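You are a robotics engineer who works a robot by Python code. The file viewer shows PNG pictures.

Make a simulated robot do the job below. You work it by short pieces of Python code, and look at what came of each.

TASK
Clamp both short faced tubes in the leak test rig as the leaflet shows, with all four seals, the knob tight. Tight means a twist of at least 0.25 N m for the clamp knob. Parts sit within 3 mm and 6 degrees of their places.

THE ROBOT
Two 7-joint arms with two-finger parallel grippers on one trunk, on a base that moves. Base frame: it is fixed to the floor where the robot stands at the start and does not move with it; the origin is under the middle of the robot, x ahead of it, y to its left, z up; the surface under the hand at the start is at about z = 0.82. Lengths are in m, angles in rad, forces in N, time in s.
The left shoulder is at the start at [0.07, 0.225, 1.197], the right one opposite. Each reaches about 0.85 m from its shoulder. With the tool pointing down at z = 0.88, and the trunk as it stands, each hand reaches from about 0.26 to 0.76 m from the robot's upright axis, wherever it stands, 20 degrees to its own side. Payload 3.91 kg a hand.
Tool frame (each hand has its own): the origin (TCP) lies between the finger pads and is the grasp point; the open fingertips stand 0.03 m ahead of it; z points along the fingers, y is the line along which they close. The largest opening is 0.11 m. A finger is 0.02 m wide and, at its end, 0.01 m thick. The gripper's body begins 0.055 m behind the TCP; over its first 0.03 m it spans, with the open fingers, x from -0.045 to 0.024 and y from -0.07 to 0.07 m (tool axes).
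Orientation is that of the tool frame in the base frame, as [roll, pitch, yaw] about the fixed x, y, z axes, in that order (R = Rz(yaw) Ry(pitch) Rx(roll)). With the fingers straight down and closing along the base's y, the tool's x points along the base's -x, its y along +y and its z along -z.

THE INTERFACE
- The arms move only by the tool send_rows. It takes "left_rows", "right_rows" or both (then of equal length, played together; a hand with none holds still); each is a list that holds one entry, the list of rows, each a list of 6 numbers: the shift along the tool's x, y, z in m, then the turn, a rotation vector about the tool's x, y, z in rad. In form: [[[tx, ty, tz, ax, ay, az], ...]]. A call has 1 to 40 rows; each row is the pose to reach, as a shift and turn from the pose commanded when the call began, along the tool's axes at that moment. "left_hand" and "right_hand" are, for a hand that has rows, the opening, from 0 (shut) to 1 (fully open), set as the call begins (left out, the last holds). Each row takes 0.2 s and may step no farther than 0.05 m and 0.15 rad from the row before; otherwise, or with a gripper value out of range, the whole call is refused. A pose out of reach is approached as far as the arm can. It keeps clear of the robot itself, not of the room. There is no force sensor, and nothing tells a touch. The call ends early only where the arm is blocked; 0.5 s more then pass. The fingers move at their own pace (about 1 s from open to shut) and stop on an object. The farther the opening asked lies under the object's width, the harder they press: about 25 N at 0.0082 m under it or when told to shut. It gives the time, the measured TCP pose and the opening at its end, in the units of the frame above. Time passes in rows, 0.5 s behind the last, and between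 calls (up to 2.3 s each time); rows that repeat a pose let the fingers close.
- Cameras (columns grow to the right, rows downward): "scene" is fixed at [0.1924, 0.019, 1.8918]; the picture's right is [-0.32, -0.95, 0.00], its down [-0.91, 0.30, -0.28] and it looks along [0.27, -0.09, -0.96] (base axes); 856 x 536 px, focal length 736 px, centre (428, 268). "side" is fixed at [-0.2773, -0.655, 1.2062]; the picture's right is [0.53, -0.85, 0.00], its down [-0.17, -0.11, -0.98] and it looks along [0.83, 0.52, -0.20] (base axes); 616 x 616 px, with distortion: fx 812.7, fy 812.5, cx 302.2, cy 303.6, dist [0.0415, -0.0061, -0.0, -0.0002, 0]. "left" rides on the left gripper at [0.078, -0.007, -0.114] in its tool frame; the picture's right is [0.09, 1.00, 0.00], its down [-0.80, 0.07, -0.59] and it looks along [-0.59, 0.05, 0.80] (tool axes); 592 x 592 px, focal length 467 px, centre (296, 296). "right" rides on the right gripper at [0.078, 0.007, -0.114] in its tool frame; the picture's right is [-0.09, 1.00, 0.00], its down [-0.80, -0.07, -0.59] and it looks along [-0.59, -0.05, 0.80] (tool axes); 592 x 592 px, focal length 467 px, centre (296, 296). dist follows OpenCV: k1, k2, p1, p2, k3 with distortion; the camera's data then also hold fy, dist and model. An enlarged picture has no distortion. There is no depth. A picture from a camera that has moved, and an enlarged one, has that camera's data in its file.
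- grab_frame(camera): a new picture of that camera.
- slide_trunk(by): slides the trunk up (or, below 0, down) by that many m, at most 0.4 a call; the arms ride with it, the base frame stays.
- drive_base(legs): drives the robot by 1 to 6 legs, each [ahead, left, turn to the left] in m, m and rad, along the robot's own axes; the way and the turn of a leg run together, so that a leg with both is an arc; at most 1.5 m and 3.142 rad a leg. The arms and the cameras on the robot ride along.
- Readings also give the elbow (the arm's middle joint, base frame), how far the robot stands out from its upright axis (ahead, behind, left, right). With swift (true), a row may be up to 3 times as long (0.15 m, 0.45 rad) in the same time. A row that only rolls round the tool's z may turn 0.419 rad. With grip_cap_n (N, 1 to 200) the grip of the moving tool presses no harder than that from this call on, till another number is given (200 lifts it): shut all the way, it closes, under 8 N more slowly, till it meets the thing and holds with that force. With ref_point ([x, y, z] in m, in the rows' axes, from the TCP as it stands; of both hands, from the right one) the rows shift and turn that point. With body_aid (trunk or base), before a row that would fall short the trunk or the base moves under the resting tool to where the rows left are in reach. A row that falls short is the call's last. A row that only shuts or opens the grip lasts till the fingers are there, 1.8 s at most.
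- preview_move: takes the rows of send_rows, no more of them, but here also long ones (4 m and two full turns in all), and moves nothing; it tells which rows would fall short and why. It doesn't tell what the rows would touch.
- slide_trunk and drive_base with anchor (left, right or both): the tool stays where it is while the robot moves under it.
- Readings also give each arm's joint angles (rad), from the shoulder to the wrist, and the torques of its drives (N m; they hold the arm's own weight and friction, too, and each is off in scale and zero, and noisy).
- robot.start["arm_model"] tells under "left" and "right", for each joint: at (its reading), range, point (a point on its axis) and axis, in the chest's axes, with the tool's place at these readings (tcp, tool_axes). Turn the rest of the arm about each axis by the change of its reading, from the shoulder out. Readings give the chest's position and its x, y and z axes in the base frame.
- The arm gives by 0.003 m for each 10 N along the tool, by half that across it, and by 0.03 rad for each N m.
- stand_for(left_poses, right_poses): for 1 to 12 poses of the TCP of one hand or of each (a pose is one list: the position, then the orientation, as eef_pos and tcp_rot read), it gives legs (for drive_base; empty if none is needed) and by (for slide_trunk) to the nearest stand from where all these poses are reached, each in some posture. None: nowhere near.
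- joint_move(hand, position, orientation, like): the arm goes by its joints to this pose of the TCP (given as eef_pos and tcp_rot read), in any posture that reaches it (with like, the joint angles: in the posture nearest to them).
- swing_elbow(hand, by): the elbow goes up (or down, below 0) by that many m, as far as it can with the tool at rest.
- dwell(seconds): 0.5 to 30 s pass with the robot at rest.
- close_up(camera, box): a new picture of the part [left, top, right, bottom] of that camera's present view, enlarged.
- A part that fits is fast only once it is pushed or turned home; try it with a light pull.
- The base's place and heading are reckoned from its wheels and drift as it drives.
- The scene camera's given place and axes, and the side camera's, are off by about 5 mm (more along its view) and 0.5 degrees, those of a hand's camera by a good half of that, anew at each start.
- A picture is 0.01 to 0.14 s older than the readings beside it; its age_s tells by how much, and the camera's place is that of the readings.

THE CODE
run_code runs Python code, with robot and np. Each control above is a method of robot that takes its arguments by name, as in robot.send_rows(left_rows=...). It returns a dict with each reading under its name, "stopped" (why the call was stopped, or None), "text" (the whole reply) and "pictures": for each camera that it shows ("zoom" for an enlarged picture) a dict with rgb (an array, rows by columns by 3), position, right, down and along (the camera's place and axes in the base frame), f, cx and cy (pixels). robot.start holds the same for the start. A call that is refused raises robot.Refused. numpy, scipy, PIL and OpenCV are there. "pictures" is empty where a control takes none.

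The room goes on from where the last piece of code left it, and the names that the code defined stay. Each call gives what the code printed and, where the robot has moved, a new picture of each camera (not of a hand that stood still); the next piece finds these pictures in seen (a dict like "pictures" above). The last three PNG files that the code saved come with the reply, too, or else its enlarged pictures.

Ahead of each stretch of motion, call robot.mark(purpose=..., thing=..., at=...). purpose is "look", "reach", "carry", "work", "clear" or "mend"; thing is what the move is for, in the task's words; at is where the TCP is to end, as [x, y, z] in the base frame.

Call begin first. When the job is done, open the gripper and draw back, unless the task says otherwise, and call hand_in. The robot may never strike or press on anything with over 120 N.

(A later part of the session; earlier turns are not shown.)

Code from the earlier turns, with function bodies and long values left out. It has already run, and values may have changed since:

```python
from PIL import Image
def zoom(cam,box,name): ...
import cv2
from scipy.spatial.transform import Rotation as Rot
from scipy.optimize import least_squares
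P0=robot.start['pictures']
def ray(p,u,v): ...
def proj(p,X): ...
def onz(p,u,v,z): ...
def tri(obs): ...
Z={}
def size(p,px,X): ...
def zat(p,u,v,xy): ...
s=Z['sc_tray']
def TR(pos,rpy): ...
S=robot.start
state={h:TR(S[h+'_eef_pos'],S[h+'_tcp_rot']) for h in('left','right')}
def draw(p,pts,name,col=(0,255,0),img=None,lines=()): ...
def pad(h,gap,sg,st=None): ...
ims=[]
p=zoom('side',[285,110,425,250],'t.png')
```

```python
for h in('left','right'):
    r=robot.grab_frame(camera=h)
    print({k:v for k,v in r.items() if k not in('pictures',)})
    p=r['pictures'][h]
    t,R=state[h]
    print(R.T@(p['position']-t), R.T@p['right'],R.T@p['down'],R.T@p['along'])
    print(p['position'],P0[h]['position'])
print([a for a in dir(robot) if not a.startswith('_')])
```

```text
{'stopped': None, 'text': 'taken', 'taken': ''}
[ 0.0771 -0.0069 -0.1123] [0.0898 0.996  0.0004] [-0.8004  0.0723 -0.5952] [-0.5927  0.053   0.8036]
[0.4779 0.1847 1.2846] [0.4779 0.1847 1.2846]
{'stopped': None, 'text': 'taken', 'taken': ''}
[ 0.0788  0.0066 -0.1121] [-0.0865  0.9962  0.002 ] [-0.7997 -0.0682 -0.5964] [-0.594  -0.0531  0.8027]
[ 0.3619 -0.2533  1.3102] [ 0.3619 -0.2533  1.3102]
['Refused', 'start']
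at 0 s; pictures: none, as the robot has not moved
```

```python
from scipy.ndimage import map_coordinates, gaussian_filter
CAL={c:np.zeros(6) for c in('scene','side','left','right')}
def zoom(cam,box,name=None):
    r=robot.close_up(camera=cam,box=[int(round(b)) for b in box])
    p=dict(r['pictures']['zoom']);p['cam']=cam
    if cam in state: p['st']=(state[cam][0].copy(),state[cam][1].copy())
    if name: Image.fromarray(p['rgb']).save(name)
    return p
for k,p in Z.items():
    p['cam']={'sc':'scene','sd':'side','l_':'left','r_':'right'}.get(k[:2]) or ('left' if k in('tip0','tip1') else 'right')
    if p['cam'] in state: p['st']=state[p['cam']]
for k,p in P0.items(): p['cam']=k
def cor(p,cal=None,extra=None):
    c=(cal or CAL)[p['cam']]
    if extra is not None: c=c+extra
    R=np.stack([p['right'],p['down'],p['along']],1)
    U,_,Vt=np.linalg.svd(R);R=U@Vt
    q=dict(p);q['position']=np.array(p['position'])+R@c[:3]
    R2=R@Rot.from_rotvec(c[3:]).as_matrix()
    q['right'],q['down'],q['along']=R2.T
    return q
TH=np.linspace(0,2*np.pi,240,endpoint=False)
def circ(c,r,R=np.eye(3),dz=0):
    return np.array(c)+(np.stack([r*np.cos(TH),r*np.sin(TH),0*TH+dz],1))@R.T
def support(q,c,prof,n,mode,R=np.eye(3)):
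    vals=[];pts=[]
    for r,dz in prof:
        uv=proj(q,circ(c,r,R,dz))-0.5; s=n@uv.T; i=s.argmax(1)
        vals.append(s[np.arange(len(n)),i]);pts.append(uv[i])
    vals=np.array(vals);pts=np.array(pts)
    j=vals.argmax(0) if mode=='out' else vals.argmin(0)
    a=np.arange(len(n))
    return vals[j,a],pts[j,a]
def edges(p,pts,n,w,pol=0):
    im=gaussian_filter(p['rgb'].astype(float),(0.8,0.8,0))
    s=np.arange(-w,w+.01,0.25);out=[];ok=[]
    H,W=im.shape[:2]
    for P,N in zip(pts,n):
        T=np.array([-N[1],N[0]]);prof=0
        for tt in(-1.5,0,1.5):
            X=P+tt*T+s[:,None]*N
            prof=prof+np.stack([map_coordinates(im[...,k],[X[:,1],X[:,0]],order=1,mode='nearest') for k in range(3)],1)/3
        g=np.gradient(prof,axis=0)*4
        m=np.linalg.norm(g,axis=1)
        if pol: m=m*(np.sign(g.sum(1))==pol)
        i=m.argmax()
        good=0<i<len(s)-1 and m[i]>4 and 3<P[0]<W-3 and 3<P[1]<H-3
        lo=max(0,i-5);hi=min(len(s),i+6);ww=np.clip(m[lo:hi]-.6*m[i],0,None)
        so=(s[lo:hi]*ww).sum()/max(ww.sum(),1e-9)
        out.append(P+so*N);ok.append(good)
    return np.array(out),np.array(ok)
def fit(p,c,prof,mode='out',ang=(0,360),ws=(12,5,3),R=np.eye(3),pol=0,N=60,free_r=True):
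    q=cor(p);a=np.radians(np.concatenate([np.linspace(a0,a1,max(6,int(N*(a1-a0)/360)),endpoint=False) for a0,a1 in np.reshape(ang,(-1,2))]))
    n=np.stack([np.cos(a),np.sin(a)],1);x=np.zeros(3)
    def mdl(x,n): return support(q,np.array(c)+x[0]*q['right']+x[1]*q['down'],[(r+x[2],z) for r,z in prof],n,mode,R)
    for w in ws:
        _,pts=mdl(x,n);e,ok=edges(p,pts,n,w,pol)
        d=(e*n).sum(1)
        x=least_squares(lambda x:np.r_[mdl(x,n[ok])[0]-d[ok],x[2]*(1e3 if free_r else 1e6)],x,loss='cauchy',f_scale=max(.6,w/6),x_scale=1e-3,diff_step=None).x
    res=mdl(x,n)[0]-d;ok&=abs(res)<1.5
    C=np.array(c)+x[0]*q['right']+x[1]*q['down']
    return dict(p=p,uv=proj(q,C),dr=x[2],e=e[ok],n=n[ok],frac=ok.mean(),rms=res[ok].std(),C=C,prof=prof,mode=mode,R=R,out=mdl(x,n)[1])
def show(fs,name,cols=4,sz=300):
    tiles=[]
    for f in fs:
        im=f['p']['rgb'].copy()
        for e in f['e']: cv2.circle(im,(int(round(e[0]*8)),int(round(e[1]*8))),10,(0,255,0),-1,cv2.LINE_AA,3)
        u,v=f['uv'];r=int(max(30,np.abs(f['out']-f['uv']).max()*1.25))
        im=cv2.copyMakeBorder(im,400,400,400,400,cv2.BORDER_CONSTANT)
        tiles.append(cv2.resize(im[int(v)+400-r:int(v)+400+r,int(u)+400-r:int(u)+400+r],(sz,sz),interpolation=cv2.INTER_AREA))
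    while len(tiles)%cols: tiles.append(np.zeros_like(tiles[0]))
    Image.fromarray(np.vstack([np.hstack(tiles[i:i+cols]) for i in range(0,len(tiles),cols)])).save(name)
def zat3(cam,X,half,base=None):
    "zoom on a point; half in m"
    p=cor(base or CUR[cam]);uv=proj(p,X);d=(np.array(X)-p['position'])@p['along'];h=half*p['f']/d
    H,W=p['rgb'].shape[:2];hy=max(h,H/12);hx=hy*W/H
    u=np.clip(uv[0],hx,W-hx);v=np.clip(uv[1],hy,H-hy)
    return zoom(cam,[u-hx,v-hy,u+hx,v+hy])
CUR=dict(P0)
# profiles about the top-face centre
PR=dict(blk=[(.0235,0),(.0245,-.001),(.0245,-.007),(.0235,-.008)],
        red=[(.0243,0),(.0253,-.001),(.0253,-.007),(.0243,-.008)],
        peg=[(.0125,0),(.0155,-.003)],
        tubeN=[(.018,0)],tubeF=[(.0234,0)],knob=[(.0195,0),(.0215,-.002)],hole=[(.006,0)],rod=[(.004,0),(.005,-.001)])
PT=dict(blk1=[.533,.109,.835],blk2=[.6096,.1002,.835],red1=[.578,.007,.843],red2=[.674,-.0695,.843],tubeA=[.5154,.041,.9476],tubeB=[.5732,-.0641,.9478],
 knob=[.5172,-.0392,.853],bridge=[.6838,.0447,.856],peg1=[.3802,-.1618,.8772],peg2=[.3622,-.2571,.8779],rod=[.3707,-.2102,1.0164])
F={}
def go(cam,name,prof,uv=None,pic=None,half=.035,**k):
    p=pic or zat3(cam,PT[name],half)
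    c=PT[name] if uv is None else onz(cor(p),*uv,PT[name][2])
    f=fit(p,c,PR[prof] if isinstance(prof,str) else prof,**k);f['name']=name
    print(cam,name,'uv',f['uv'].round(1),'dr %.2f'%(f['dr']*1e3),'frac %.2f rms %.2f'%(f['frac'],f['rms']))
    return f
fs=[go('scene','blk1','blk',(166,410),Z['sc_t1']),go('scene','blk2','blk',(136,136),Z['sc_t1']),go('scene','red1','red',(507,115),Z['sc_t1'],ang=(150,390)),
    go('scene','red2','red',ang=(150,390),ws=(20,8,3)),go('scene','tubeA',[(.0162,0)],(410,269),Z['sc_t1'],pol=1),go('scene','tubeB',[(.0213,0)],pol=1),
    go('scene','knob','knob',(765,280),Z['sc_t1'],ang=(170,380)),go('scene','bridge','hole',ws=(15,6,3),pol=1),
    go('scene','peg1','peg',(233,293),Z['sc_rig6'],ws=(5,3,2)),go('scene','peg2','peg',(637,239),Z['sc_rig6'],ws=(5,3,2)),go('scene','rod','rod',(539,110),Z['sc_rig6'],ws=(4,3),ang=(190,400))]
F['scene']=fs;show(fs,'x1.png')
```

```text
scene blk1 uv [164.8 410.1] dr -0.29 frac 0.97 rms 0.14
scene blk2 uv [133.6 136.6] dr -0.28 frac 0.88 rms 0.24
scene red1 uv [505.8 112. ] dr -0.81 frac 0.72 rms 0.59
scene red2 uv [426.1 259.7] dr -1.26 frac 0.75 rms 0.70
scene tubeA uv [409.9 269. ] dr -0.17 frac 1.00 rms 0.11
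scene tubeB uv [426.8 266.8] dr 0.25 frac 1.00 rms 0.14
scene knob uv [764.5 282.9] dr 0.31 frac 0.94 rms 0.87
scene bridge uv [424.  267.5] dr -0.01 frac 1.00 rms 0.16
scene peg1 uv [233.6 295. ] dr 0.12 frac 0.97 rms 0.24
scene peg2 uv [637.4 240.3] dr 0.11 frac 0.92 rms 0.28
scene rod uv [537.7 111.3] dr 0.07 frac 0.97 rms 0.29
at 0 s; pictures: x1.png
```

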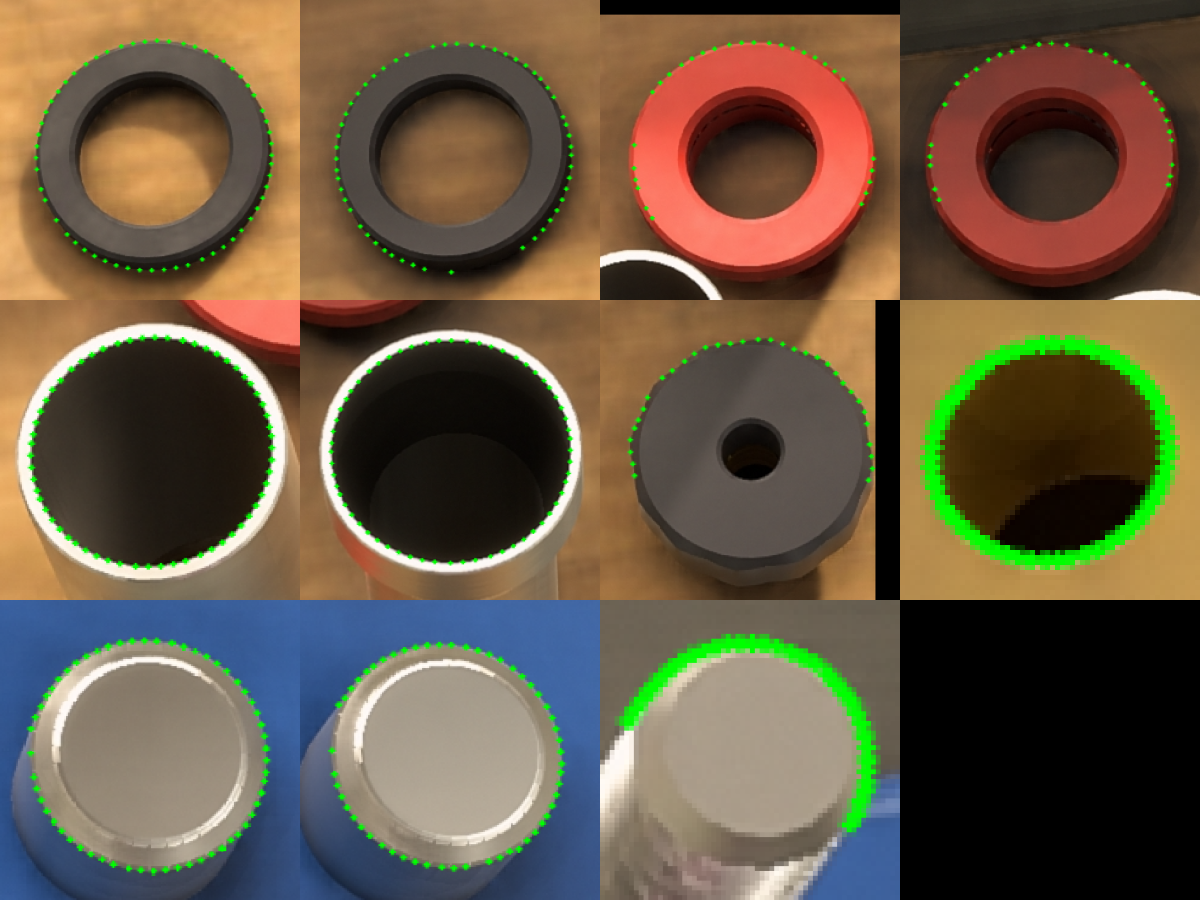

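```python
PR['blk']=[(.0232,0),(.0242,-.001),(.0242,-.007),(.0232,-.008)]
PR['redtop']=[(.0241,0)];PR['khole']=[(.0061,0)];PR['tAi']=[(.016,0)];PR['tBi']=[(.0215,0)]
fs=F['scene']
fs[2]=go('scene','red1','redtop',(507,115),Z['sc_t1'],ws=(4,3,2),pol=-1)
fs[3]=go('scene','red2','redtop',(426,262),fs[3]['p'],ws=(4,3,2),pol=-1)
fs[6]=go('scene','knob','khole',(765,281),Z['sc_t1'],ws=(3,2),pol=1)
F['side']=[go('side','blk1','blk',(214,397),Z['sd_c'],ang=(70,300),ws=(6,3)),go('side','red1','redtop',(240,343),Z['sd_a'],ws=(5,3,2)),
 go('side','tubeA','tAi',(344,49),Z['sd_c'],pol=1,ws=(4,2)),go('side','tubeB','tBi',(265,127),Z['sd_rod'],pol=1,ws=(4,2),ang=[(92,265),(320,400)]),
 go('side','knob','khole',(235,420),Z['sd_a'],pol=1,ws=(3,2)),go('side','bridge','hole',(371,162),Z['sd_a'],pol=1,ws=(3,2)),
 go('side','peg1','peg',(114,135),Z['sd_pegs'],ws=(4,2),ang=(175,365)),go('side','peg2','peg',(497,275),Z['sd_pegs'],ws=(4,2),ang=(175,365)),go('side','rod','rod',(298,86),Z['sd_rod'],ws=(4,2),ang=(175,365))]
l=Z['l_tray']
F['left']=[go('left','blk1','blk',(485,42),l,ang=(-25,205),ws=(8,4,2)),go('left','blk2','blk',(463,260),l,ws=(8,4,2)),go('left','red1','redtop',(195,165),l,ws=(5,3,2),pol=-1),
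 go('left','red2','redtop',(42,400),l,ws=(5,3,2),pol=-1,ang=(-110,110)),go('left','bridge','hole',(315,76),Z['tip0'],ws=(12,4,2),pol=1,ang=(150,400)),
 go('left','tubeA','tAi',(123,-8),l,pol=1,ws=(12,6,2),ang=(10,165),free_r=False)]
r=Z['r_tray']
F['right']=[go('right','knob','khole',(446,186),r,ws=(4,2),pol=1),go('right','red1','redtop',(515,310),r,ws=(5,3,2),pol=-1),go('right','tubeB','tBi',(455,410),r,ws=(8,4,2),pol=1,ang=(200,400),free_r=False),go('right','bridge','hole',(550,504),r,ws=(4,2),pol=1)]
show(F['side']+[fs[2],fs[3],fs[6]],'x1.png');show(F['left']+F['right'],'x2.png')
```

```text
scene red1 uv [505.8 113.7] dr 0.41 frac 0.80 rms 0.54
scene red2 uv [427.  263.5] dr 0.16 frac 0.83 rms 0.41
scene knob uv [764.8 280.9] dr -0.23 frac 0.88 rms 0.62
side blk1 uv [213.6 398.4] dr -0.12 frac 0.95 rms 0.14
side red1 uv [239.7 342.7] dr -0.02 frac 0.88 rms 0.20
side tubeA uv [344.   49.3] dr -0.05 frac 1.00 rms 0.14
side tubeB uv [264.3 126.3] dr -0.09 frac 1.00 rms 0.12
side knob uv [233.7 420. ] dr 0.06 frac 0.87 rms 0.19
side bridge uv [370.8 163. ] dr -0.19 frac 1.00 rms 0.17
side peg1 uv [112.4 133.6] dr 0.08 frac 0.97 rms 0.49
side peg2 uv [497.  274.2] dr 0.03 frac 0.90 rms 0.30
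side rod uv [297.2  84. ] dr -0.47 frac 1.00 rms 0.38
left blk1 uv [484.7  46.1] dr -0.33 frac 0.95 rms 0.25
left blk2 uv [461.4 262.3] dr -0.52 frac 0.87 rms 0.61
left red1 uv [194.2 169.1] dr 0.24 frac 0.83 rms 0.59
left red2 uv [ 41.1 405. ] dr 0.03 frac 0.97 rms 0.65
left bridge uv [305.   81.7] dr -0.20 frac 1.00 rms 0.27
left tubeA uv [122.3 -24.2] dr 0.00 frac 0.72 rms 0.61
right knob uv [446.2 187. ] dr -0.67 frac 1.00 rms 0.44
right red1 uv [514.2 314. ] dr 0.38 frac 0.87 rms 0.62
right tubeB uv [449.1 418.1] dr -0.00 frac 0.91 rms 0.54
right bridge uv [550.3 504.8] dr -0.35 frac 1.00 rms 0.06
at 0 s; pictures: x1.png, x2.png
```

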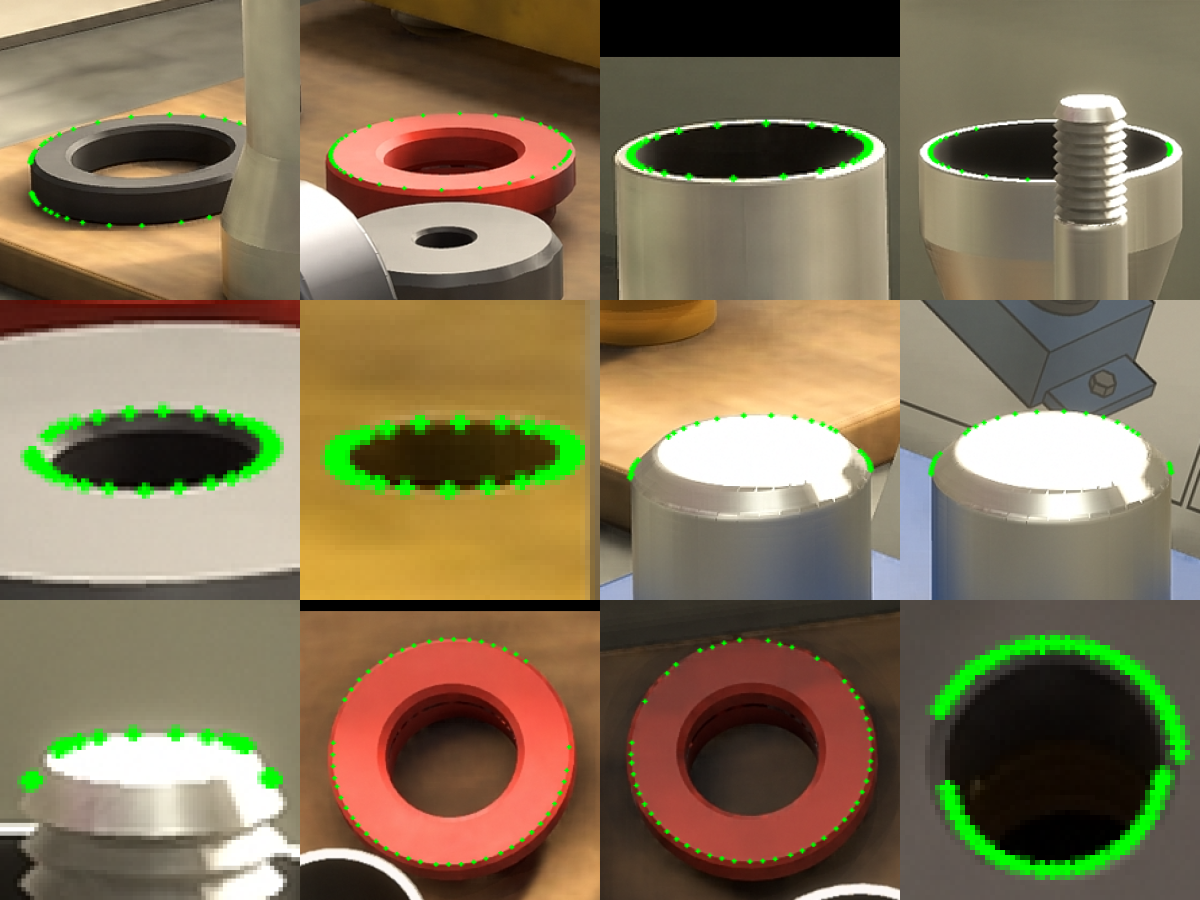

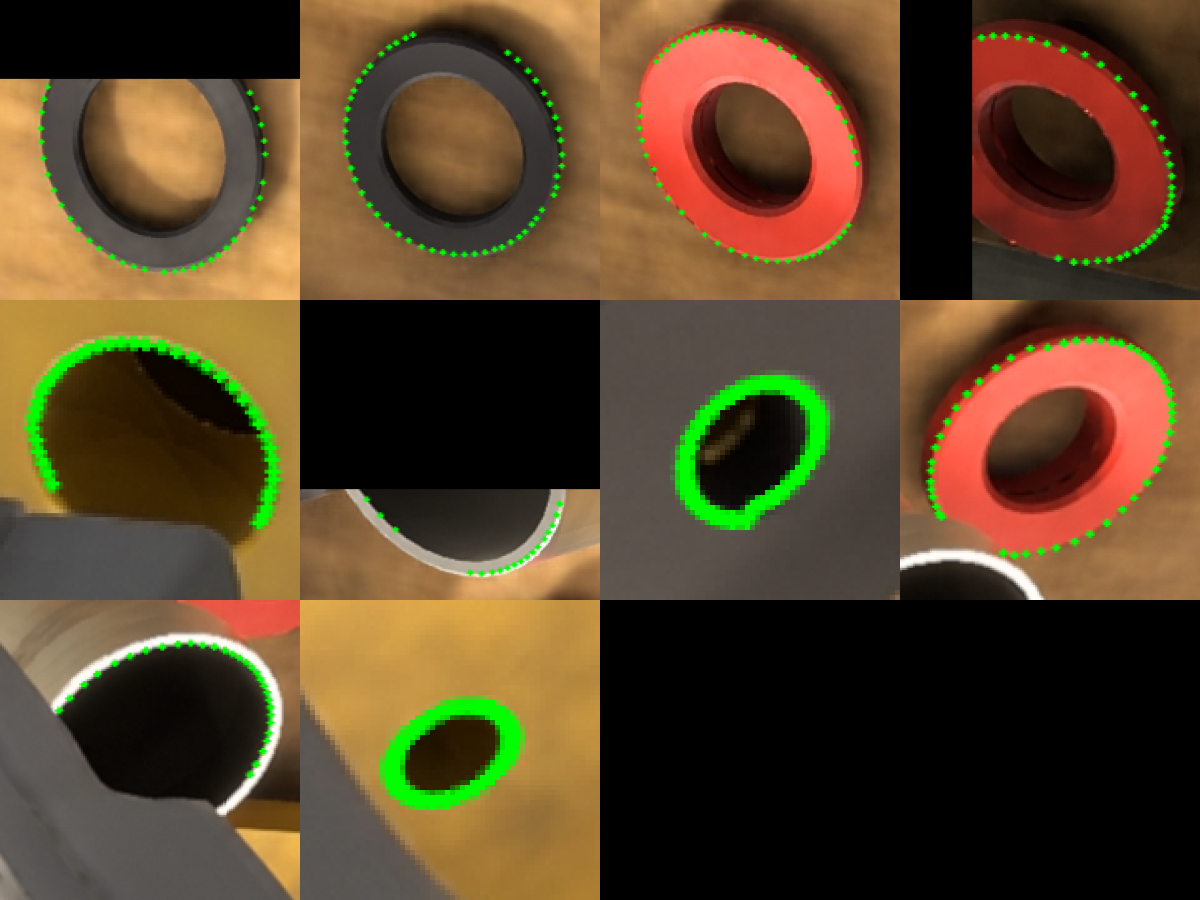

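```python
OBS=[]  # (pic,name,uv,sigma_m)
for cam in F:
    for f in F[cam]:
        if cam=='left' and f['name']=='tubeA': continue
        OBS.append((f['p'],f['name'],f['uv'],.0004 if f['name'][:3] in('red','kno') else .00025))
OBS+= [(Z['sc_rig6'],'rodbase',np.array([418,296.]),.0006),(Z['sd_pegs'],'rodbase',np.array([298,355.]),.0004)]
PT['rodbase']=[.3708,-.2094,.8483]
TIP=[]  # (pic, st, gap, sx, sy, uv)
L0,R0=state['left'],state['right']
TIP+=[(Z['tip0'],L0,.11,1,-1,(323,100)),(Z['tip0'],L0,.11,-1,-1,(354,357)),(Z['tip1'],L0,.11,1,1,(213,115)),(Z['tip1'],L0,.11,-1,1,(132,352)),
      (Z['tip2'],R0,.11,1,-1,(338,110)),(Z['tip2'],R0,.11,-1,-1,(413,338)),(Z['tip3'],R0,.11,1,1,(163,100)),(Z['tip3'],R0,.11,-1,1,(128,357)),
      (Z['sd_tip'],R0,.11,1,1,(62,300)),(Z['sd_tip'],R0,.11,-1,1,(104,297)),(Z['sd_tip'],R0,.11,1,-1,(497,313))]
FG=np.array([.01,0,.03])
def BA(verbose=True):
    global FG
    names=sorted({o[1] for o in OBS});cams=list(CAL)
    keys=[]
    for o in list(OBS)+list(TIP):
        p=o[0]
        if 'st' in p:
            k=(p['cam'],tuple(np.round(p['st'][0],4)))
            if k not in keys: keys.append(k)
    def unpack(x):
        cal={c:x[6*i:6*i+6] for i,c in enumerate(cams)};o=24
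        pts={n:x[o+3*i:o+3*i+3] for i,n in enumerate(names)};o+=3*len(names)
        fg=x[o:o+3];o+=3
        ex={k:x[o+6*i:o+6*i+6] for i,k in enumerate(keys)}
        return cal,pts,fg,ex
    def res(x,det=False):
        cal,pts,fg,ex=unpack(x);r=[];D=[];cache={}
        for p,n,uv,s in OBS:
            if id(p) not in cache: cache[id(p)]=cor(p,cal,ex[(p['cam'],tuple(np.round(p['st'][0],4)))] if 'st' in p else None)
            q=cache[id(p)]
            e=(proj(q,pts[n])-uv)*((pts[n]-q['position'])@q['along'])/q['f'];r.append(e/s);D.append((p['cam'],n,(e*1e3).round(2)))
        for p,(t,R),g,sx,sy,uv in TIP:
            q=cor(p,cal);X=t+R@np.array([sx*fg[0],sy*(g/2+fg[1]),fg[2]])
            e=(proj(q,X)-uv)*((X-q['position'])@q['along'])/q['f'];r.append(e/(.0003 if 'st' in p else .0006));D.append((p['cam'],'tip',(e*1e3).round(2)))
        for c in cams:
            r.append(cal[c]/(np.array([.004,.004,.007,.007,.007,.007]) if c in('scene','side') else np.array([.002,.002,.003,.004,.004,.004])))
        for k in keys: r.append(ex[k]/np.array([.0004]*3+[.0015]*3))
        r.append((fg-[.01,0,.03])/[.0005,.0005,.0007])
        for a,b in(('tubeA','tubeB'),('peg1','peg2'),('blk1','blk2'),('red1','red2')): r.append([(pts[a][2]-pts[b][2])/.0002])
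        r.append(((pts['peg1']+pts['peg2'])/2-pts['rod'])[:2]/.0002);r.append((pts['rodbase']-pts['rod'])[:2]/.0002)
        return D if det else np.concatenate(r)
    x0=np.r_[np.concatenate([CAL[c] for c in cams]),np.concatenate([PT[n] for n in names]),FG,np.zeros(6*len(keys))]
    s=least_squares(res,x0,x_scale=1e-3,loss='soft_l1',f_scale=2)
    cal,pts,FG,ex=unpack(s.x);sd=np.sqrt(np.diag(np.linalg.inv(s.jac.T@s.jac)));_,psd,_,_=unpack(sd)
    for c in cams: CAL[c]=cal[c].copy()
    for n in names: PT[n]=pts[n].copy()
    print('cost',round(s.cost,1),'FG',FG)
    if verbose:
        for c in cams: print(c,(CAL[c]*1e3).round(1))
        for n in names: print(n,PT[n],(psd[n]*1e3).round(1))
        print([(a,b,list(c)) for a,b,c in res(s.x,True) if np.abs(c).max()>.45])
BA()
```

```text
cost 10.1 FG [0.0099 0.0004 0.0302]
scene [  4.4  -0.2  10.1  -0.6   2.3 -10.7]
side [0.6 0.5 0.4 1.6 0.3 0.1]
left [-0.8 -0.1 -2.6 -2.4 -2.2 -2.4]
right [-0.9  0.3 -3.5 -0.  -0.2  1.7]
blk1 [0.5309 0.1041 0.8393] [1.  0.9 1.7]
blk2 [0.6017 0.093  0.8393] [1.1 0.9 1.7]
bridge [0.6767 0.0395 0.8584] [1.2 0.9 1.8]
knob [ 0.5119 -0.0449  0.8572] [1.  0.7 1.5]
peg1 [ 0.3773 -0.1664  0.881 ] [1.  0.7 1.3]
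peg2 [ 0.3608 -0.2607  0.881 ] [1.1 0.7 1.3]
red1 [0.5764 0.0029 0.8471] [1.1 0.8 1.7]
red2 [ 0.6687 -0.0736  0.847 ] [1.2 0.9 1.7]
rod [ 0.3691 -0.2135  1.0188] [1.  0.7 0.9]
rodbase [ 0.3691 -0.2135  0.8516] [1.  0.7 1.4]
tubeA [0.5095 0.0344 0.9509] [1.  0.8 1.3]
tubeB [ 0.5684 -0.0689  0.9509] [0.9 0.7 1.3]
[('side', 'tip', [np.float64(0.52), np.float64(-0.09)]), ('side', 'tip', [np.float64(-0.59), np.float64(0.03)])]
at 0 s; pictures: none, as the robot has not moved
```

```python
sc,sd,lf,rt=[cor(P0[c]) for c in('scene','side','left','right')]
print('L leaflet BR',tri([(sc,207,310),(sd,81,402),(lf,357,30)]))
print('L leaflet back foot',tri([(sc,213,191),(sd,168,381),(lf,283,216)]))
o,d=ray(sd,163,220);o2,d2=ray(lf,300,340)
n=np.cross(ray(lf,357,30)[1],d2);t=((o2-o)@n)/(d@n);print('L leaflet TR',o+t*d)
print('R leaflet TL',tri([(sc,445,98),(sd,337,238)]),'BL',tri([(sc,455,276),(rt,445,70)]))
print('R leaflet back foot',onz(sc,438,160,.823))
# sill front top edge
for u,v in((250,118),(420,97)):
    print([onz(sc,u,v,z).round(3) for z in(.9,.93,.96)])
for u,v in((150,268),(300,296)):
    print([onz(sd,u,v,z).round(3) for z in(.9,.93,.96)])
print('table edge',onz(sc,60,476,.823),onz(sc,850,366,.823))
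def ori(psi,tilt=0):
    a=np.radians(psi);x=np.array([np.cos(a),np.sin(a),0]);z=np.array([0,0,-1.])
    return np.stack([x,np.cross(z,x),z],1)@Rot.from_rotvec([0,-np.radians(tilt),0]).as_matrix()
CMD={h:(state[h][0].copy(),state[h][1].copy()) for h in state}
def rel(h,t,R,base=None):
    t0,R0=base or CMD[h]
    return list(map(float,np.r_[R0.T@(np.array(t)-t0),Rot.from_matrix(R0.T@R).as_rotvec()]))
def prev(h,poses):
    r=robot.preview_move(**{h+'_rows':[[rel(h,*p) for p in poses]]});print(r['text']);return r
r=prev('left',[([.531,.11,.96],ori(80,10)),([.531,.11,.86],ori(80,10)),([.531,.11,1.02],ori(80,10)),([.377,-.16,1.02],ori(80,10)),([.377,-.16,.88],ori(80,10))])
print(r)
```

```text
L leaflet BR (array([0.5281, 0.2409, 0.8247]), [0.7, 0.5, 1.1])
L leaflet back foot (array([0.6997, 0.1962, 0.8282]), [10.1, 21.7, 11.6])
L leaflet TR [0.6749 0.2008 1.0851]
R leaflet TL (array([ 0.614 , -0.1466,  1.0859]), [1.7, 1.7]) BL (array([ 0.4647, -0.1214,  0.8304]), [0.0, 0.0])
R leaflet back foot [ 0.6541 -0.1569  0.823 ]
[array([0.77 , 0.099, 0.9  ]), array([0.752, 0.097, 0.93 ]), array([0.735, 0.094, 0.96 ])]
[array([ 0.726, -0.151,  0.9  ]), array([ 0.71 , -0.146,  0.93 ]), array([ 0.694, -0.141,  0.96 ])]
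[array([1.191, 0.712, 0.9  ]), array([1.047, 0.578, 0.93 ]), array([0.902, 0.444, 0.96 ])]
[array([1.077, 0.205, 0.9  ]), array([0.945, 0.121, 0.93 ]), array([0.812, 0.036, 0.96 ])]
table edge [0.3609 0.4882 0.823 ] [ 0.1633 -0.624   0.823 ]
every row is in reach
{'stopped': None, 'text': 'every row is in reach', 'every row is in reach': '', 'pictures': {}}
at 0 s; pictures: scene, side
```

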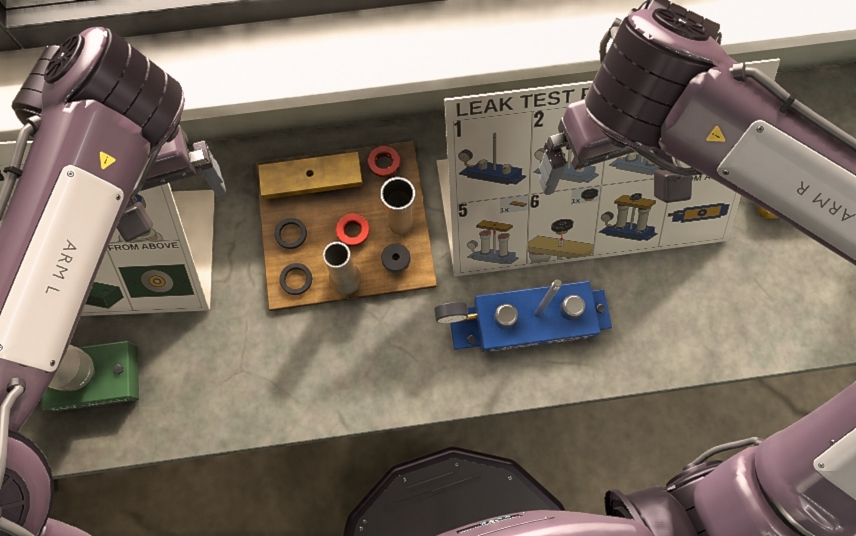

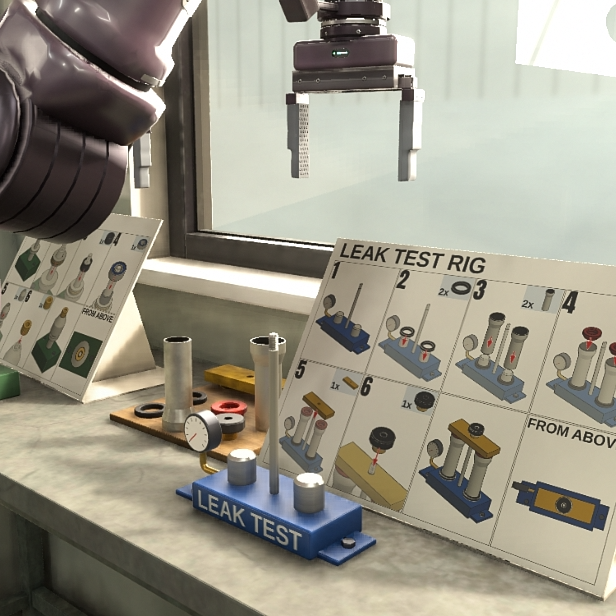

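```python
Z['sill_sc']=zoom('scene',[170,40,490,240],'x1.png')
Z['sill_sd']=zoom('side',[130,210,350,430],'x2.png')
Z['sill_l']=zoom('left',[0,100,330,430],'x3.png')
```

```text
at 0 s; pictures: x1.png, x2.png, x3.png
```

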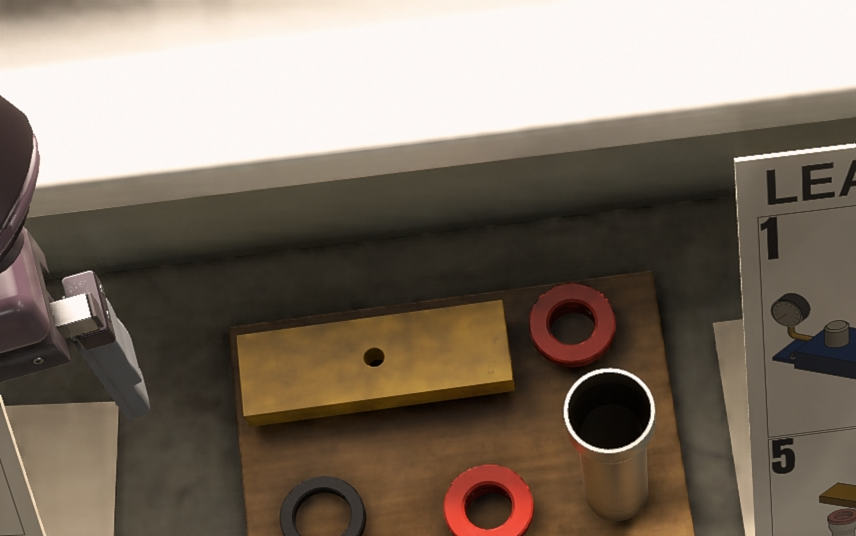

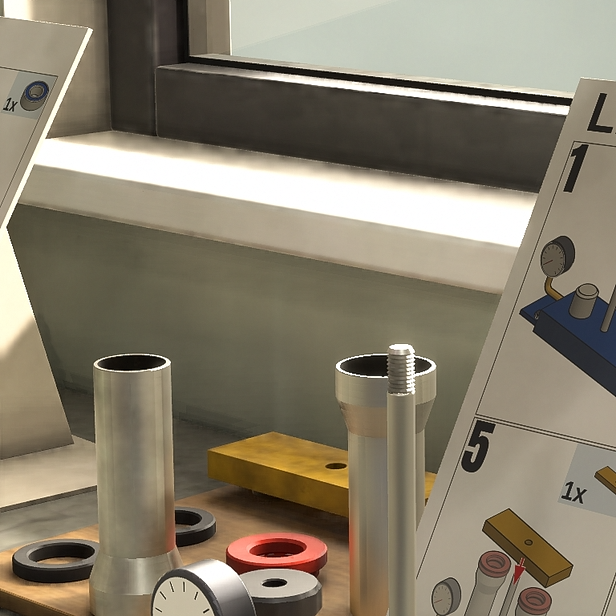

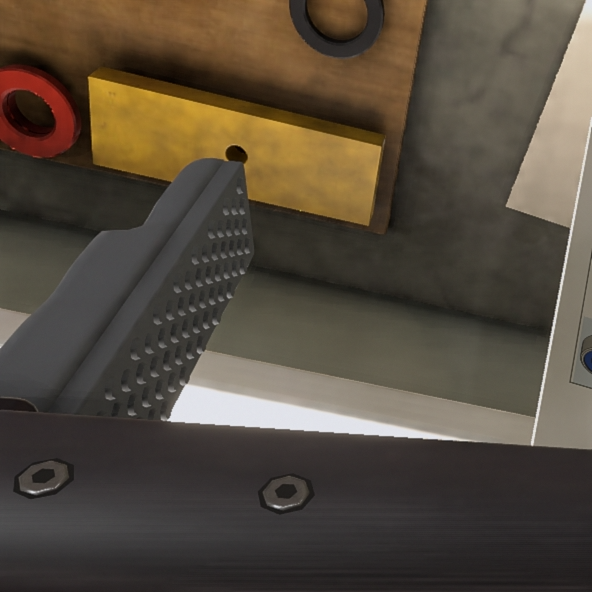

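```python
def plane(p,a,b):
    q=cor(p);o,d=ray(q,*a);_,e=ray(q,*b);n=np.cross(d,e);n/=np.linalg.norm(n);return n,n@o
def line(pl):
    for y in(.2,.04,-.074):
        A=np.array([[n[0],n[2]] for n,_ in pl]);b=np.array([c-n[1]*y for n,c in pl]);s=np.linalg.lstsq(A,b,rcond=None)[0];print('  y',y,'x,z',s,(A@s-b))
a,b,c=Z['sill_sc'],Z['sill_sd'],Z['sill_l']
print('top');line([plane(a,(40,187),(850,88)),plane(b,(35,164),(518,247)),plane(c,(190,385),(465,440))])
print('bottom');line([plane(a,(35,217),(850,118)),plane(b,(18,204),(500,292)),plane(c,(208,350),(532,416))])
print('wall foot',onz(cor(a),400,236,.823),onz(cor(c),400,302,.823))
p=cor(Z['sc_t3']);Image.fromarray(p['rgb']).save('x1.png')
```

```text
top
  y 0.2 x,z [0.7664 0.9796] [0.0003 0.0001 0.0004]
  y 0.04 x,z [0.7387 0.9792] [0.0005 0.0002 0.0006]
  y -0.074 x,z [0.7189 0.9789] [0.0006 0.0002 0.0008]
bottom
  y 0.2 x,z [0.7652 0.9526] [0.0003 0.0001 0.0004]
  y 0.04 x,z [0.7367 0.9535] [0.0003 0.0001 0.0004]
  y -0.074 x,z [0.7164 0.9541] [0.0003 0.0001 0.0003]
wall foot [0.7641 0.0051 0.823 ] [0.7874 0.1231 0.823 ]
at 0 s; pictures: x1.png
```

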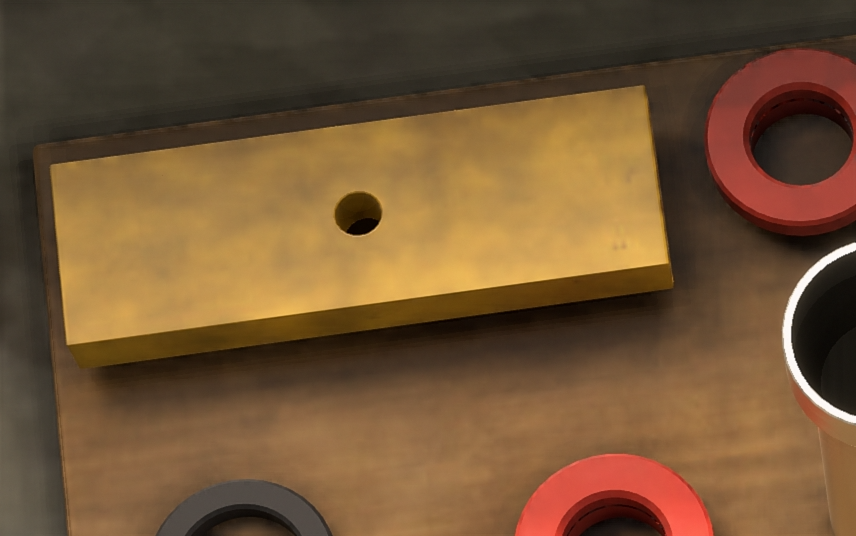

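```python
from scipy.spatial.transform import Slerp
nW=np.array([.985,-.170,0]);wW=np.array([.170,.985,0]);UP=np.array([0,0,1.])
def cyl(c,r,z0,z1,dz=.004):
    a=np.linspace(0,2*np.pi,24,endpoint=False)
    return np.array([[c[0]+r*np.cos(t),c[1]+r*np.sin(t),z] for z in np.arange(z1,z0-1e-9,-dz) for t in a])
def quad(o,a,b,st=.008):
    return np.array([np.array(o)+s*np.array(a)+t*np.array(b) for s in np.linspace(0,1,int(np.linalg.norm(a)/st)+2) for t in np.linspace(0,1,int(np.linalg.norm(b)/st)+2)])
ENV=dict(rod=cyl(PT['rod'],.005,.852,1.019),gauge=cyl([.404,-.092],.026,.86,.908),
 tubeA=np.r_[cyl(PT['tubeA'],.018,.86,.951),cyl(PT['tubeA'],.0234,.831,.86)],tubeB=np.r_[cyl(PT['tubeB'],.018,.831,.92),cyl(PT['tubeB'],.0234,.92,.951)],
 leafR=np.r_[quad([.4647,-.1214,.825],[.1493,-.0252,.261],-.43*wW),quad([.654,-.157,.825],[-.04,.01,.26],-.05*wW)],leafL=quad([.528,.241,.825],[.147,-.04,.26],.3*wW),
 sill=np.r_[quad(np.array([.7165,-.074,.953])-.2*wW,.6*wW,.027*UP),quad(np.array([.7165,-.074,.98])-.2*wW,.6*wW,.1*nW)])
def sdbox(P,lo,hi):
    d=np.maximum(np.array(lo)-P,P-np.array(hi));return np.linalg.norm(np.maximum(d,0),axis=1)+np.minimum(d.max(1),0)
def sdcyl(P,r,z0,z1):
    d=np.stack([np.hypot(P[:,0],P[:,1])-r,np.maximum(z0-P[:,2],P[:,2]-z1)],1);return np.linalg.norm(np.maximum(d,0),axis=1)+np.minimum(d.max(1),0)
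def clear(poses,gap,skip=(),held=None,lim=.03):
    out={}
    for t,R in poses:
        for n,E in ENV.items():
            if n in skip: continue
            P=(E-t)@R;P=P[np.linalg.norm(P,axis=1)<.36]
            if not len(P): continue
            A=P.copy();A[:,1]=abs(A[:,1])
            parts=dict(tip=sdbox(A,[-.01,gap/2,.003],[.01,gap/2+.0115,.03]),fing=sdbox(A,[-.012,gap/2,-.055],[.012,gap/2+.015,.003]),body=sdbox(P,[-.045,-.057,-.105],[.024,.057,-.055]),
              flange=sdcyl(P,.037,-.14,-.105),wrist=sdcyl(P,.052,-.29,-.14),cam=sdbox(P,[.03,-.025,-.15],[.11,.025,-.104]))
            if held: parts['held']=held(P)
            for k,d in parts.items():
                if d.min()<out.get(n,(9,))[0]: out[n]=(round(float(d.min()),4),k)
    return {k:v for k,v in out.items() if v[0]<lim}
def at(tip,R,off=(0,0,.03)): return (np.array(tip,float)-R@np.array(off),R)
def gen(start,wps,v=.04,w=.13,blend=.05,acc=3,vend=None,nrows=None):
    """smooth path through waypoints (corners rounded), one pose per row"""
    P=[start]+list(wps);pos=np.array([p[0] for p in P],float);rots=Rot.from_matrix([p[1] for p in P])
    L=np.array([max(np.linalg.norm(pos[i+1]-pos[i]),(rots[i].inv()*rots[i+1]).magnitude()*v/w,1e-6) for i in range(len(P)-1)]);S=np.r_[0,np.cumsum(L)]
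    sl=Slerp(S,rots)
    lin=lambda s:(np.array([np.interp(s,S,pos[:,k]) for k in range(3)]),sl(np.clip(s,0,S[-1])))
    B=[0]+[min(blend,L[i-1]*(.5 if i>1 else .7),L[i]*(.5 if i<len(L)-1 else .7)) for i in range(1,len(P)-1)]+[0]
    mix=lambda a,b,u:(a[0]+(b[0]-a[0])*u,a[1]*Rot.from_rotvec((a[1].inv()*b[1]).as_rotvec()*u))
    def ev(s):
        for i in range(1,len(P)-1):
            if abs(s-S[i])<B[i]:
                u=(s-S[i]+B[i])/(2*B[i]);a,m,b=lin(S[i]-B[i]),lin(S[i]),lin(S[i]+B[i]);return mix(mix(a,m,u),mix(m,b,u),u)
        return lin(s)
    def prof(n):
        k=np.arange(1,n+1);return np.minimum(1,np.minimum(k/acc,(n+1-k)/(vend or acc)))
    n=1
    while prof(n).sum()*v<S[-1]: n+=1
    n=max(n,nrows or 0);s=np.cumsum(prof(n));s=s/s[-1]*S[-1]
    return [(a,b.as_matrix()) for a,b in map(ev,s)]
GAP={'left':.11,'right':.11};LOG=[]
def upd(r):
    for h in state:
        state[h]=TR(r[h+'_eef_pos'],r[h+'_tcp_rot']);GAP[h]=r[h+'_finger_gap']
    LOG.append({k:v for k,v in r.items() if k not in('pictures',)})
def send(left=None,right=None,lg=None,rg=None,quiet=False,**kw):
    n=max(len(left or []),len(right or []));a=dict(kw);pl={}
    for h,ps,g in(('left',left,lg),('right',right,rg)):
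        if ps:
            ps=list(ps)+[ps[-1]]*(n-len(ps));pl[h]=ps;a[h+'_rows']=[[rel(h,*p) for p in ps]]
            if g is not None: a[h+'_hand']=float(min(1,g/.11))
    r=robot.send_rows(**a);upd(r)
    for h,ps in pl.items():
        CMD[h]=(np.array(ps[-1][0],float),ps[-1][1]);t,R=state[h]
        if not quiet: print(h,'rows',n,'pos',t,'err mm',((t-CMD[h][0])*1e3).round(1),'rot mrad',(Rot.from_matrix(R@CMD[h][1].T).as_rotvec()*1e3).round(1),'gap',GAP[h],'\n  q',r[h+'_joint angles'],'tau',r[h+'_joint torques'],'elbow',r[h+'_elbow'])
    if r['stopped'] or not quiet: print('stopped',r['stopped'],'clock',r['clock'],'chest',r.get('chest position'))
    if r['stopped']: print(r['text'])
    return r
def look(*cams):
    for c in cams:
        p=dict(robot.grab_frame(camera=c)['pictures'][c]);p['cam']=c
        if c in state: p['st']=(state[c][0].copy(),state[c][1].copy())
        CUR[c]=p
def P3(n,z): return np.array([PT[n][0],PT[n][1],z])
for nm,tip,R,g,sk in(('blk1',P3('blk1',.834),ori(78,10),.062,()),('blk2',P3('blk2',.834),ori(170,12),.066,()),('peg1',P3('peg1',.854),ori(80,10),.06,()),
   ('peg2 260',P3('peg2',.854),ori(260,10),.06,()),('peg2 235',P3('peg2',.854),ori(235,12),.06,()),('peg2 220',P3('peg2',.854),ori(220,15),.06,()),
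   ('tubeB',P3('tubeB',.93),ori(80),.07,('tubeB',)),('tubeA',P3('tubeA',.915),ori(80),.07,('tubeA',)),('red2',P3('red2',.838),ori(160,12),.065,('tubeA','tubeB')),('bridge',P3('bridge',.84),ori(80),.07,('tubeA','tubeB'))):
    print(nm,clear([at(tip+UP*d,R) for d in(0,.02,.05,.08)],g,sk))
```

```text
blk1 {'tubeA': (0.0251, 'body'), 'leafL': (0.0131, 'cam')}
blk2 {'tubeA': (0.0172, 'body')}
peg1 {'rod': (0.0133, 'body'), 'gauge': (0.029, 'body')}
peg2 260 {'rod': (0.0134, 'body')}
peg2 235 {'rod': (0.0121, 'body')}
peg2 220 {'rod': (0.0103, 'body')}
tubeB {'leafR': (0.0237, 'body')}
tubeA {}
red2 {'leafR': (0.0281, 'body'), 'sill': (0.0116, 'body')}
bridge {'sill': (0.0015, 'body')}
at 0 s; pictures: none, as the robot has not moved
```

```python
def Rz_(z,x):
    z=np.array(z,float);z/=np.linalg.norm(z);x=np.array(x,float);x-=z*(x@z);x/=np.linalg.norm(x);return np.stack([x,np.cross(z,x),z],1)
A=lambda n,z,R:at(P3(n,z),R)
r=prev('left',[A('blk1',.9,ori(90,10)),A('blk1',.834,ori(90,10)),A('blk1',.98,ori(90,10)),A('peg1',.95,ori(80,10)),A('peg1',.854,ori(80,10)),A('peg1',.98,ori(80,10)),A('blk2',.98,ori(160,12)),A('blk2',.834,ori(160,12)),A('blk2',1.04,ori(170,12)),A('peg2',1.04,ori(240,12)),A('peg2',.854,ori(240,12))])
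r=prev('left',[A('tubeB',1.0,ori(80)),A('tubeB',.93,ori(80)),A('peg1',1.1,ori(80)),A('tubeA',.92,ori(90)),A('tubeA',1.1,ori(90)),([.45,.03,1.15],Rz_([0,-1,0],[0,0,-1]))])
r=prev('left',[A('tubeA',.92,ori(180)),A('tubeA',1.1,ori(180)),([.45,.03,1.15],Rz_([0,-1,0],[-1,0,0]))])
r=prev('left',[A('red2',1.0,ori(160,12)),A('red2',.838,ori(160,12)),A('red2',1.0,ori(160,12)),A('bridge',1.0,ori(80)),A('bridge',.84,ori(80))])
r=prev('right',[([.40,-.5,1.2],ori(260)),([.45,-.09,1.15],Rz_([0,1,0],[0,0,-1])),A('peg2',1.1,ori(260)),A('peg2',.95,ori(260))])
r=prev('right',[([.40,-.5,1.2],ori(260)),([.45,-.09,1.15],Rz_([0,1,0],[-1,0,0])),A('peg2',1.1,ori(260)),A('peg2',.95,ori(260))])
```

```text
left hand would fall short: row 10, 11 (row 10: joint 5, 7 at its end (1 is at the shoulder); short by 0.308 m and 0.873 rad; no clear posture reaches the last pose from here; it does with the base 0.0 m ahead and -0.2 to the left and the trunk moved by -0.15; with body_aid the robot looks for a place from which the rows are in reach)
left hand would fall short: row 3 (row 3: the arm would meet the robot's body; short by 0.042 m and 0.0 rad; another posture of the arm reaches the last pose; with body_aid the robot looks for a place from which the rows are in reach)
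every row is in reach
left hand would fall short: row 1, 2, 3, 4, 5 (row 1: the arm would meet the robot's body; short by 0.023 m and 0.035 rad; another posture of the arm reaches the last pose; with body_aid the robot looks for a place from which the rows are in reach)
every row is in reach
right hand would fall short: row 2 (row 2: joint 2, 5 at its end (1 is at the shoulder); short by 0.388 m and 1.955 rad; another posture of the arm reaches the last pose; with body_aid the robot looks for a place from which the rows are in reach)
at 0 s; pictures: scene, side
```

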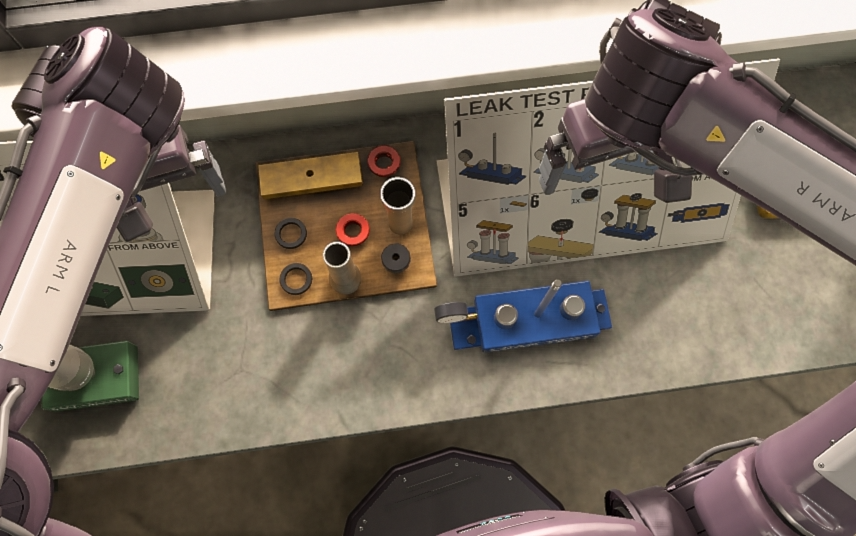

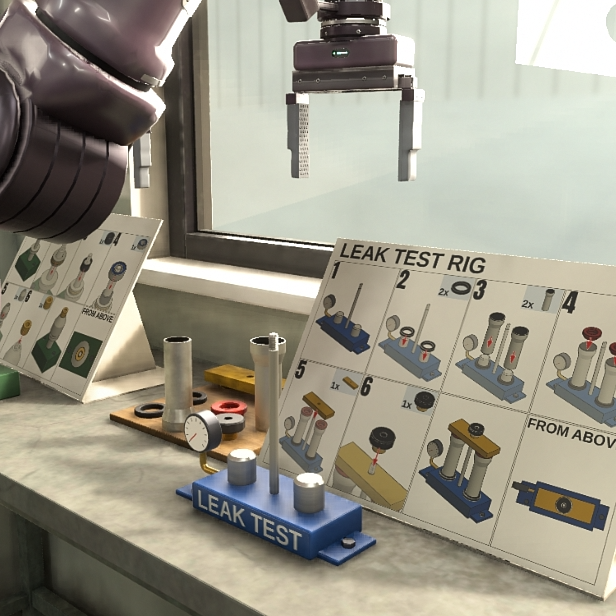

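```python
AM=robot.start['arm_model'];CH=(np.array(S['chest position']),np.array(S['chest axes']).T)
def fk(h,q):
    m=AM[h];R=np.eye(3);t=np.zeros(3);pts=[];axs=[]
    for i in range(7):
        p=np.array(m['point'][i]);a=np.array(m['axis'][i]);a=a/np.linalg.norm(a)
        pts.append(R@p+t);axs.append(R@a)
        Ri=Rot.from_rotvec(a*(q[i]-m['at'][i])).as_matrix();t=t+R@(p-Ri@p);R=R@Ri
    c,C=CH
    return c+C@(R@np.array(m['tcp'])+t),C@R@np.array(m['tool_axes']).T,np.array(pts)@C.T+c,np.array(axs)@C.T
def ik(h,pose,q0,wm=.01):
    rg=np.array(AM[h]['range']);q0=np.clip(q0,rg[:,0]+1e-3,rg[:,1]-1e-3)
    def f(q):
        t,R,_,_=fk(h,q);return np.r_[(t-pose[0])*10,Rot.from_matrix(R@pose[1].T).as_rotvec(),(q-q0)*wm]
    s=least_squares(f,q0,bounds=(rg[:,0],rg[:,1]));return s.x,np.linalg.norm(s.fun[:6])
def track(h,wps,q=None,start=None):
    q=np.array(q if q is not None else (LOG[-1] if LOG else S)[h+'_joint angles']);cur=start or CMD[h]
    for wp in wps:
        worst=0
        for p in gen(cur,[wp],v=.08,w=.3,acc=1): q,e=ik(h,p,q);worst=max(worst,e)
        cur=wp;print(np.array(wp[0]).round(3),'q',q.round(2),'err %.3f/%.3f'%(e,worst),'elbow',fk(h,q)[2][3].round(2))
    return q
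for psi in(20,30,40,50):
    for ln in(-12,-15,-18,-21):
        R=ori(psi,ln);print(psi,ln,clear([at(P3('peg2',.855)+UP*d,R) for d in(0,.02,.05,.08,.12)],.058),clear([at(P3('blk2',.836)+UP*d,R) for d in(0,.02,.05,.08,.12)],.064))
track('left',[A('blk1',.834,ori(90,10)),A('peg1',.854,ori(80,10)),A('blk2',.834,ori(35,-16)),A('peg2',1.04,ori(35,-16)),A('peg2',.854,ori(35,-16))])
print()
track('left',[A('blk1',.834,ori(90,10)),A('peg1',.854,ori(80,10)),A('blk2',.834,ori(-60,12)),A('peg2',1.04,ori(-110,12)),A('peg2',.854,ori(-110,12))])
print()
track('right',[A('blk2',1.0,ori(180,10)),A('blk2',.834,ori(180,10)),A('peg2',1.04,ori(260,10)),A('peg2',.854,ori(260,10))]);
```

```text
20 -12 {'rod': (0.0092, 'tip')} {'tubeA': (0.0179, 'body')}
20 -15 {'rod': (0.0094, 'tip')} {'tubeA': (0.011, 'body')}
20 -18 {'rod': (0.0096, 'tip')} {'tubeA': (0.0043, 'body')}
20 -21 {'rod': (0.0097, 'tip')} {'tubeA': (-0.0004, 'body')}
30 -12 {'rod': (0.0067, 'cam')} {'tubeA': (0.0203, 'body')}
30 -15 {'rod': (0.0067, 'cam')} {'tubeA': (0.0133, 'body')}
30 -18 {'rod': (0.0067, 'cam')} {'tubeA': (0.0067, 'body')}
30 -21 {'rod': (0.0067, 'cam')} {'tubeA': (0.0014, 'body')}
40 -12 {'rod': (0.0008, 'cam')} {'tubeA': (0.0195, 'body')}
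40 -15 {'rod': (0.0008, 'cam')} {'tubeA': (0.0125, 'body')}
40 -18 {'rod': (0.0008, 'cam')} {'tubeA': (0.0059, 'body')}
40 -21 {'rod': (0.0008, 'cam')} {'tubeA': (0.001, 'body')}
50 -12 {'rod': (-0.006, 'cam')} {'tubeA': (0.0154, 'body')}
50 -15 {'rod': (-0.006, 'cam')} {'tubeA': (0.0085, 'body')}
50 -18 {'rod': (-0.006, 'cam')} {'tubeA': (0.0018, 'body')}
50 -21 {'rod': (-0.0051, 'cam')} {'tubeA': (-0.0028, 'body')}
[0.531 0.109 0.864] q [ 1.97  0.32 -2.47  1.55 -0.62  0.44  1.29] err 0.000/0.000 elbow [0.34 0.31 1.29]
[ 0.378 -0.161  0.884] q [ 1.93 -0.25 -2.11  1.54 -0.76  0.35  1.7 ] err 0.000/0.000 elbow [0.34 0.13 1.29]
[0.595 0.088 0.863] q [ 1.94 -0.06 -2.57  1.32 -0.77  0.33  0.45] err 0.000/0.000 elbow [0.35 0.2  1.29]
[ 0.354 -0.265  1.069] q [ 2.19 -0.4  -1.67  1.35 -1.19  0.39  0.88] err 0.378/0.378 elbow [0.29 0.09 1.35]
[ 0.354 -0.265  0.883] q [ 1.27 -0.4  -1.5   1.21 -1.41 -0.54  0.51] err 0.390/0.399 elbow [0.33 0.09 1.12]

[0.531 0.109 0.864] q [ 1.97  0.32 -2.47  1.55 -0.62  0.44  1.29] err 0.000/0.000 elbow [0.34 0.31 1.29]
[ 0.378 -0.161  0.884] q [ 1.93 -0.25 -2.11  1.54 -0.76  0.35  1.7 ] err 0.000/0.000 elbow [0.34 0.13 1.29]
[0.605 0.088 0.863] q [ 1.65 -0.23 -2.57  0.61 -1.2   0.82 -1.74] err 0.001/0.001 elbow [0.36 0.14 1.2 ]
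[ 0.359 -0.267  1.069] q [ 2.21 -0.4  -1.73  1.29 -1.11  0.57 -1.65] err 0.412/0.412 elbow [0.29 0.09 1.36]
[ 0.359 -0.267  0.883] q [ 1.34 -0.4  -1.54  1.14 -1.38 -0.32 -2.02] err 0.430/0.430 elbow [0.33 0.09 1.14]

[0.597 0.093 1.03 ] q [-1.15  2.57  1.11  1.82 -0.42  0.03  2.85] err 1.067/1.067 elbow [ 0.31 -0.37  1.3 ]
[0.597 0.093 0.864] q [-1.15  2.57  0.79  1.89 -0.18 -0.04  2.79] err 1.647/1.647 elbow [ 0.31 -0.38  1.29]
[ 0.36  -0.266  1.07 ] q [-0.48  1.92  0.86  2.25 -1.47  0.54  1.15] err 0.000/0.958 elbow [ 0.13 -0.5   1.3 ]
[ 0.36  -0.266  0.884] q [-0.92  1.93  0.62  2.22 -1.03  0.06  1.07] err 0.000/0.000 elbow [ 0.17 -0.5   1.25]
at 0 s; pictures: none, as the robot has not moved
```

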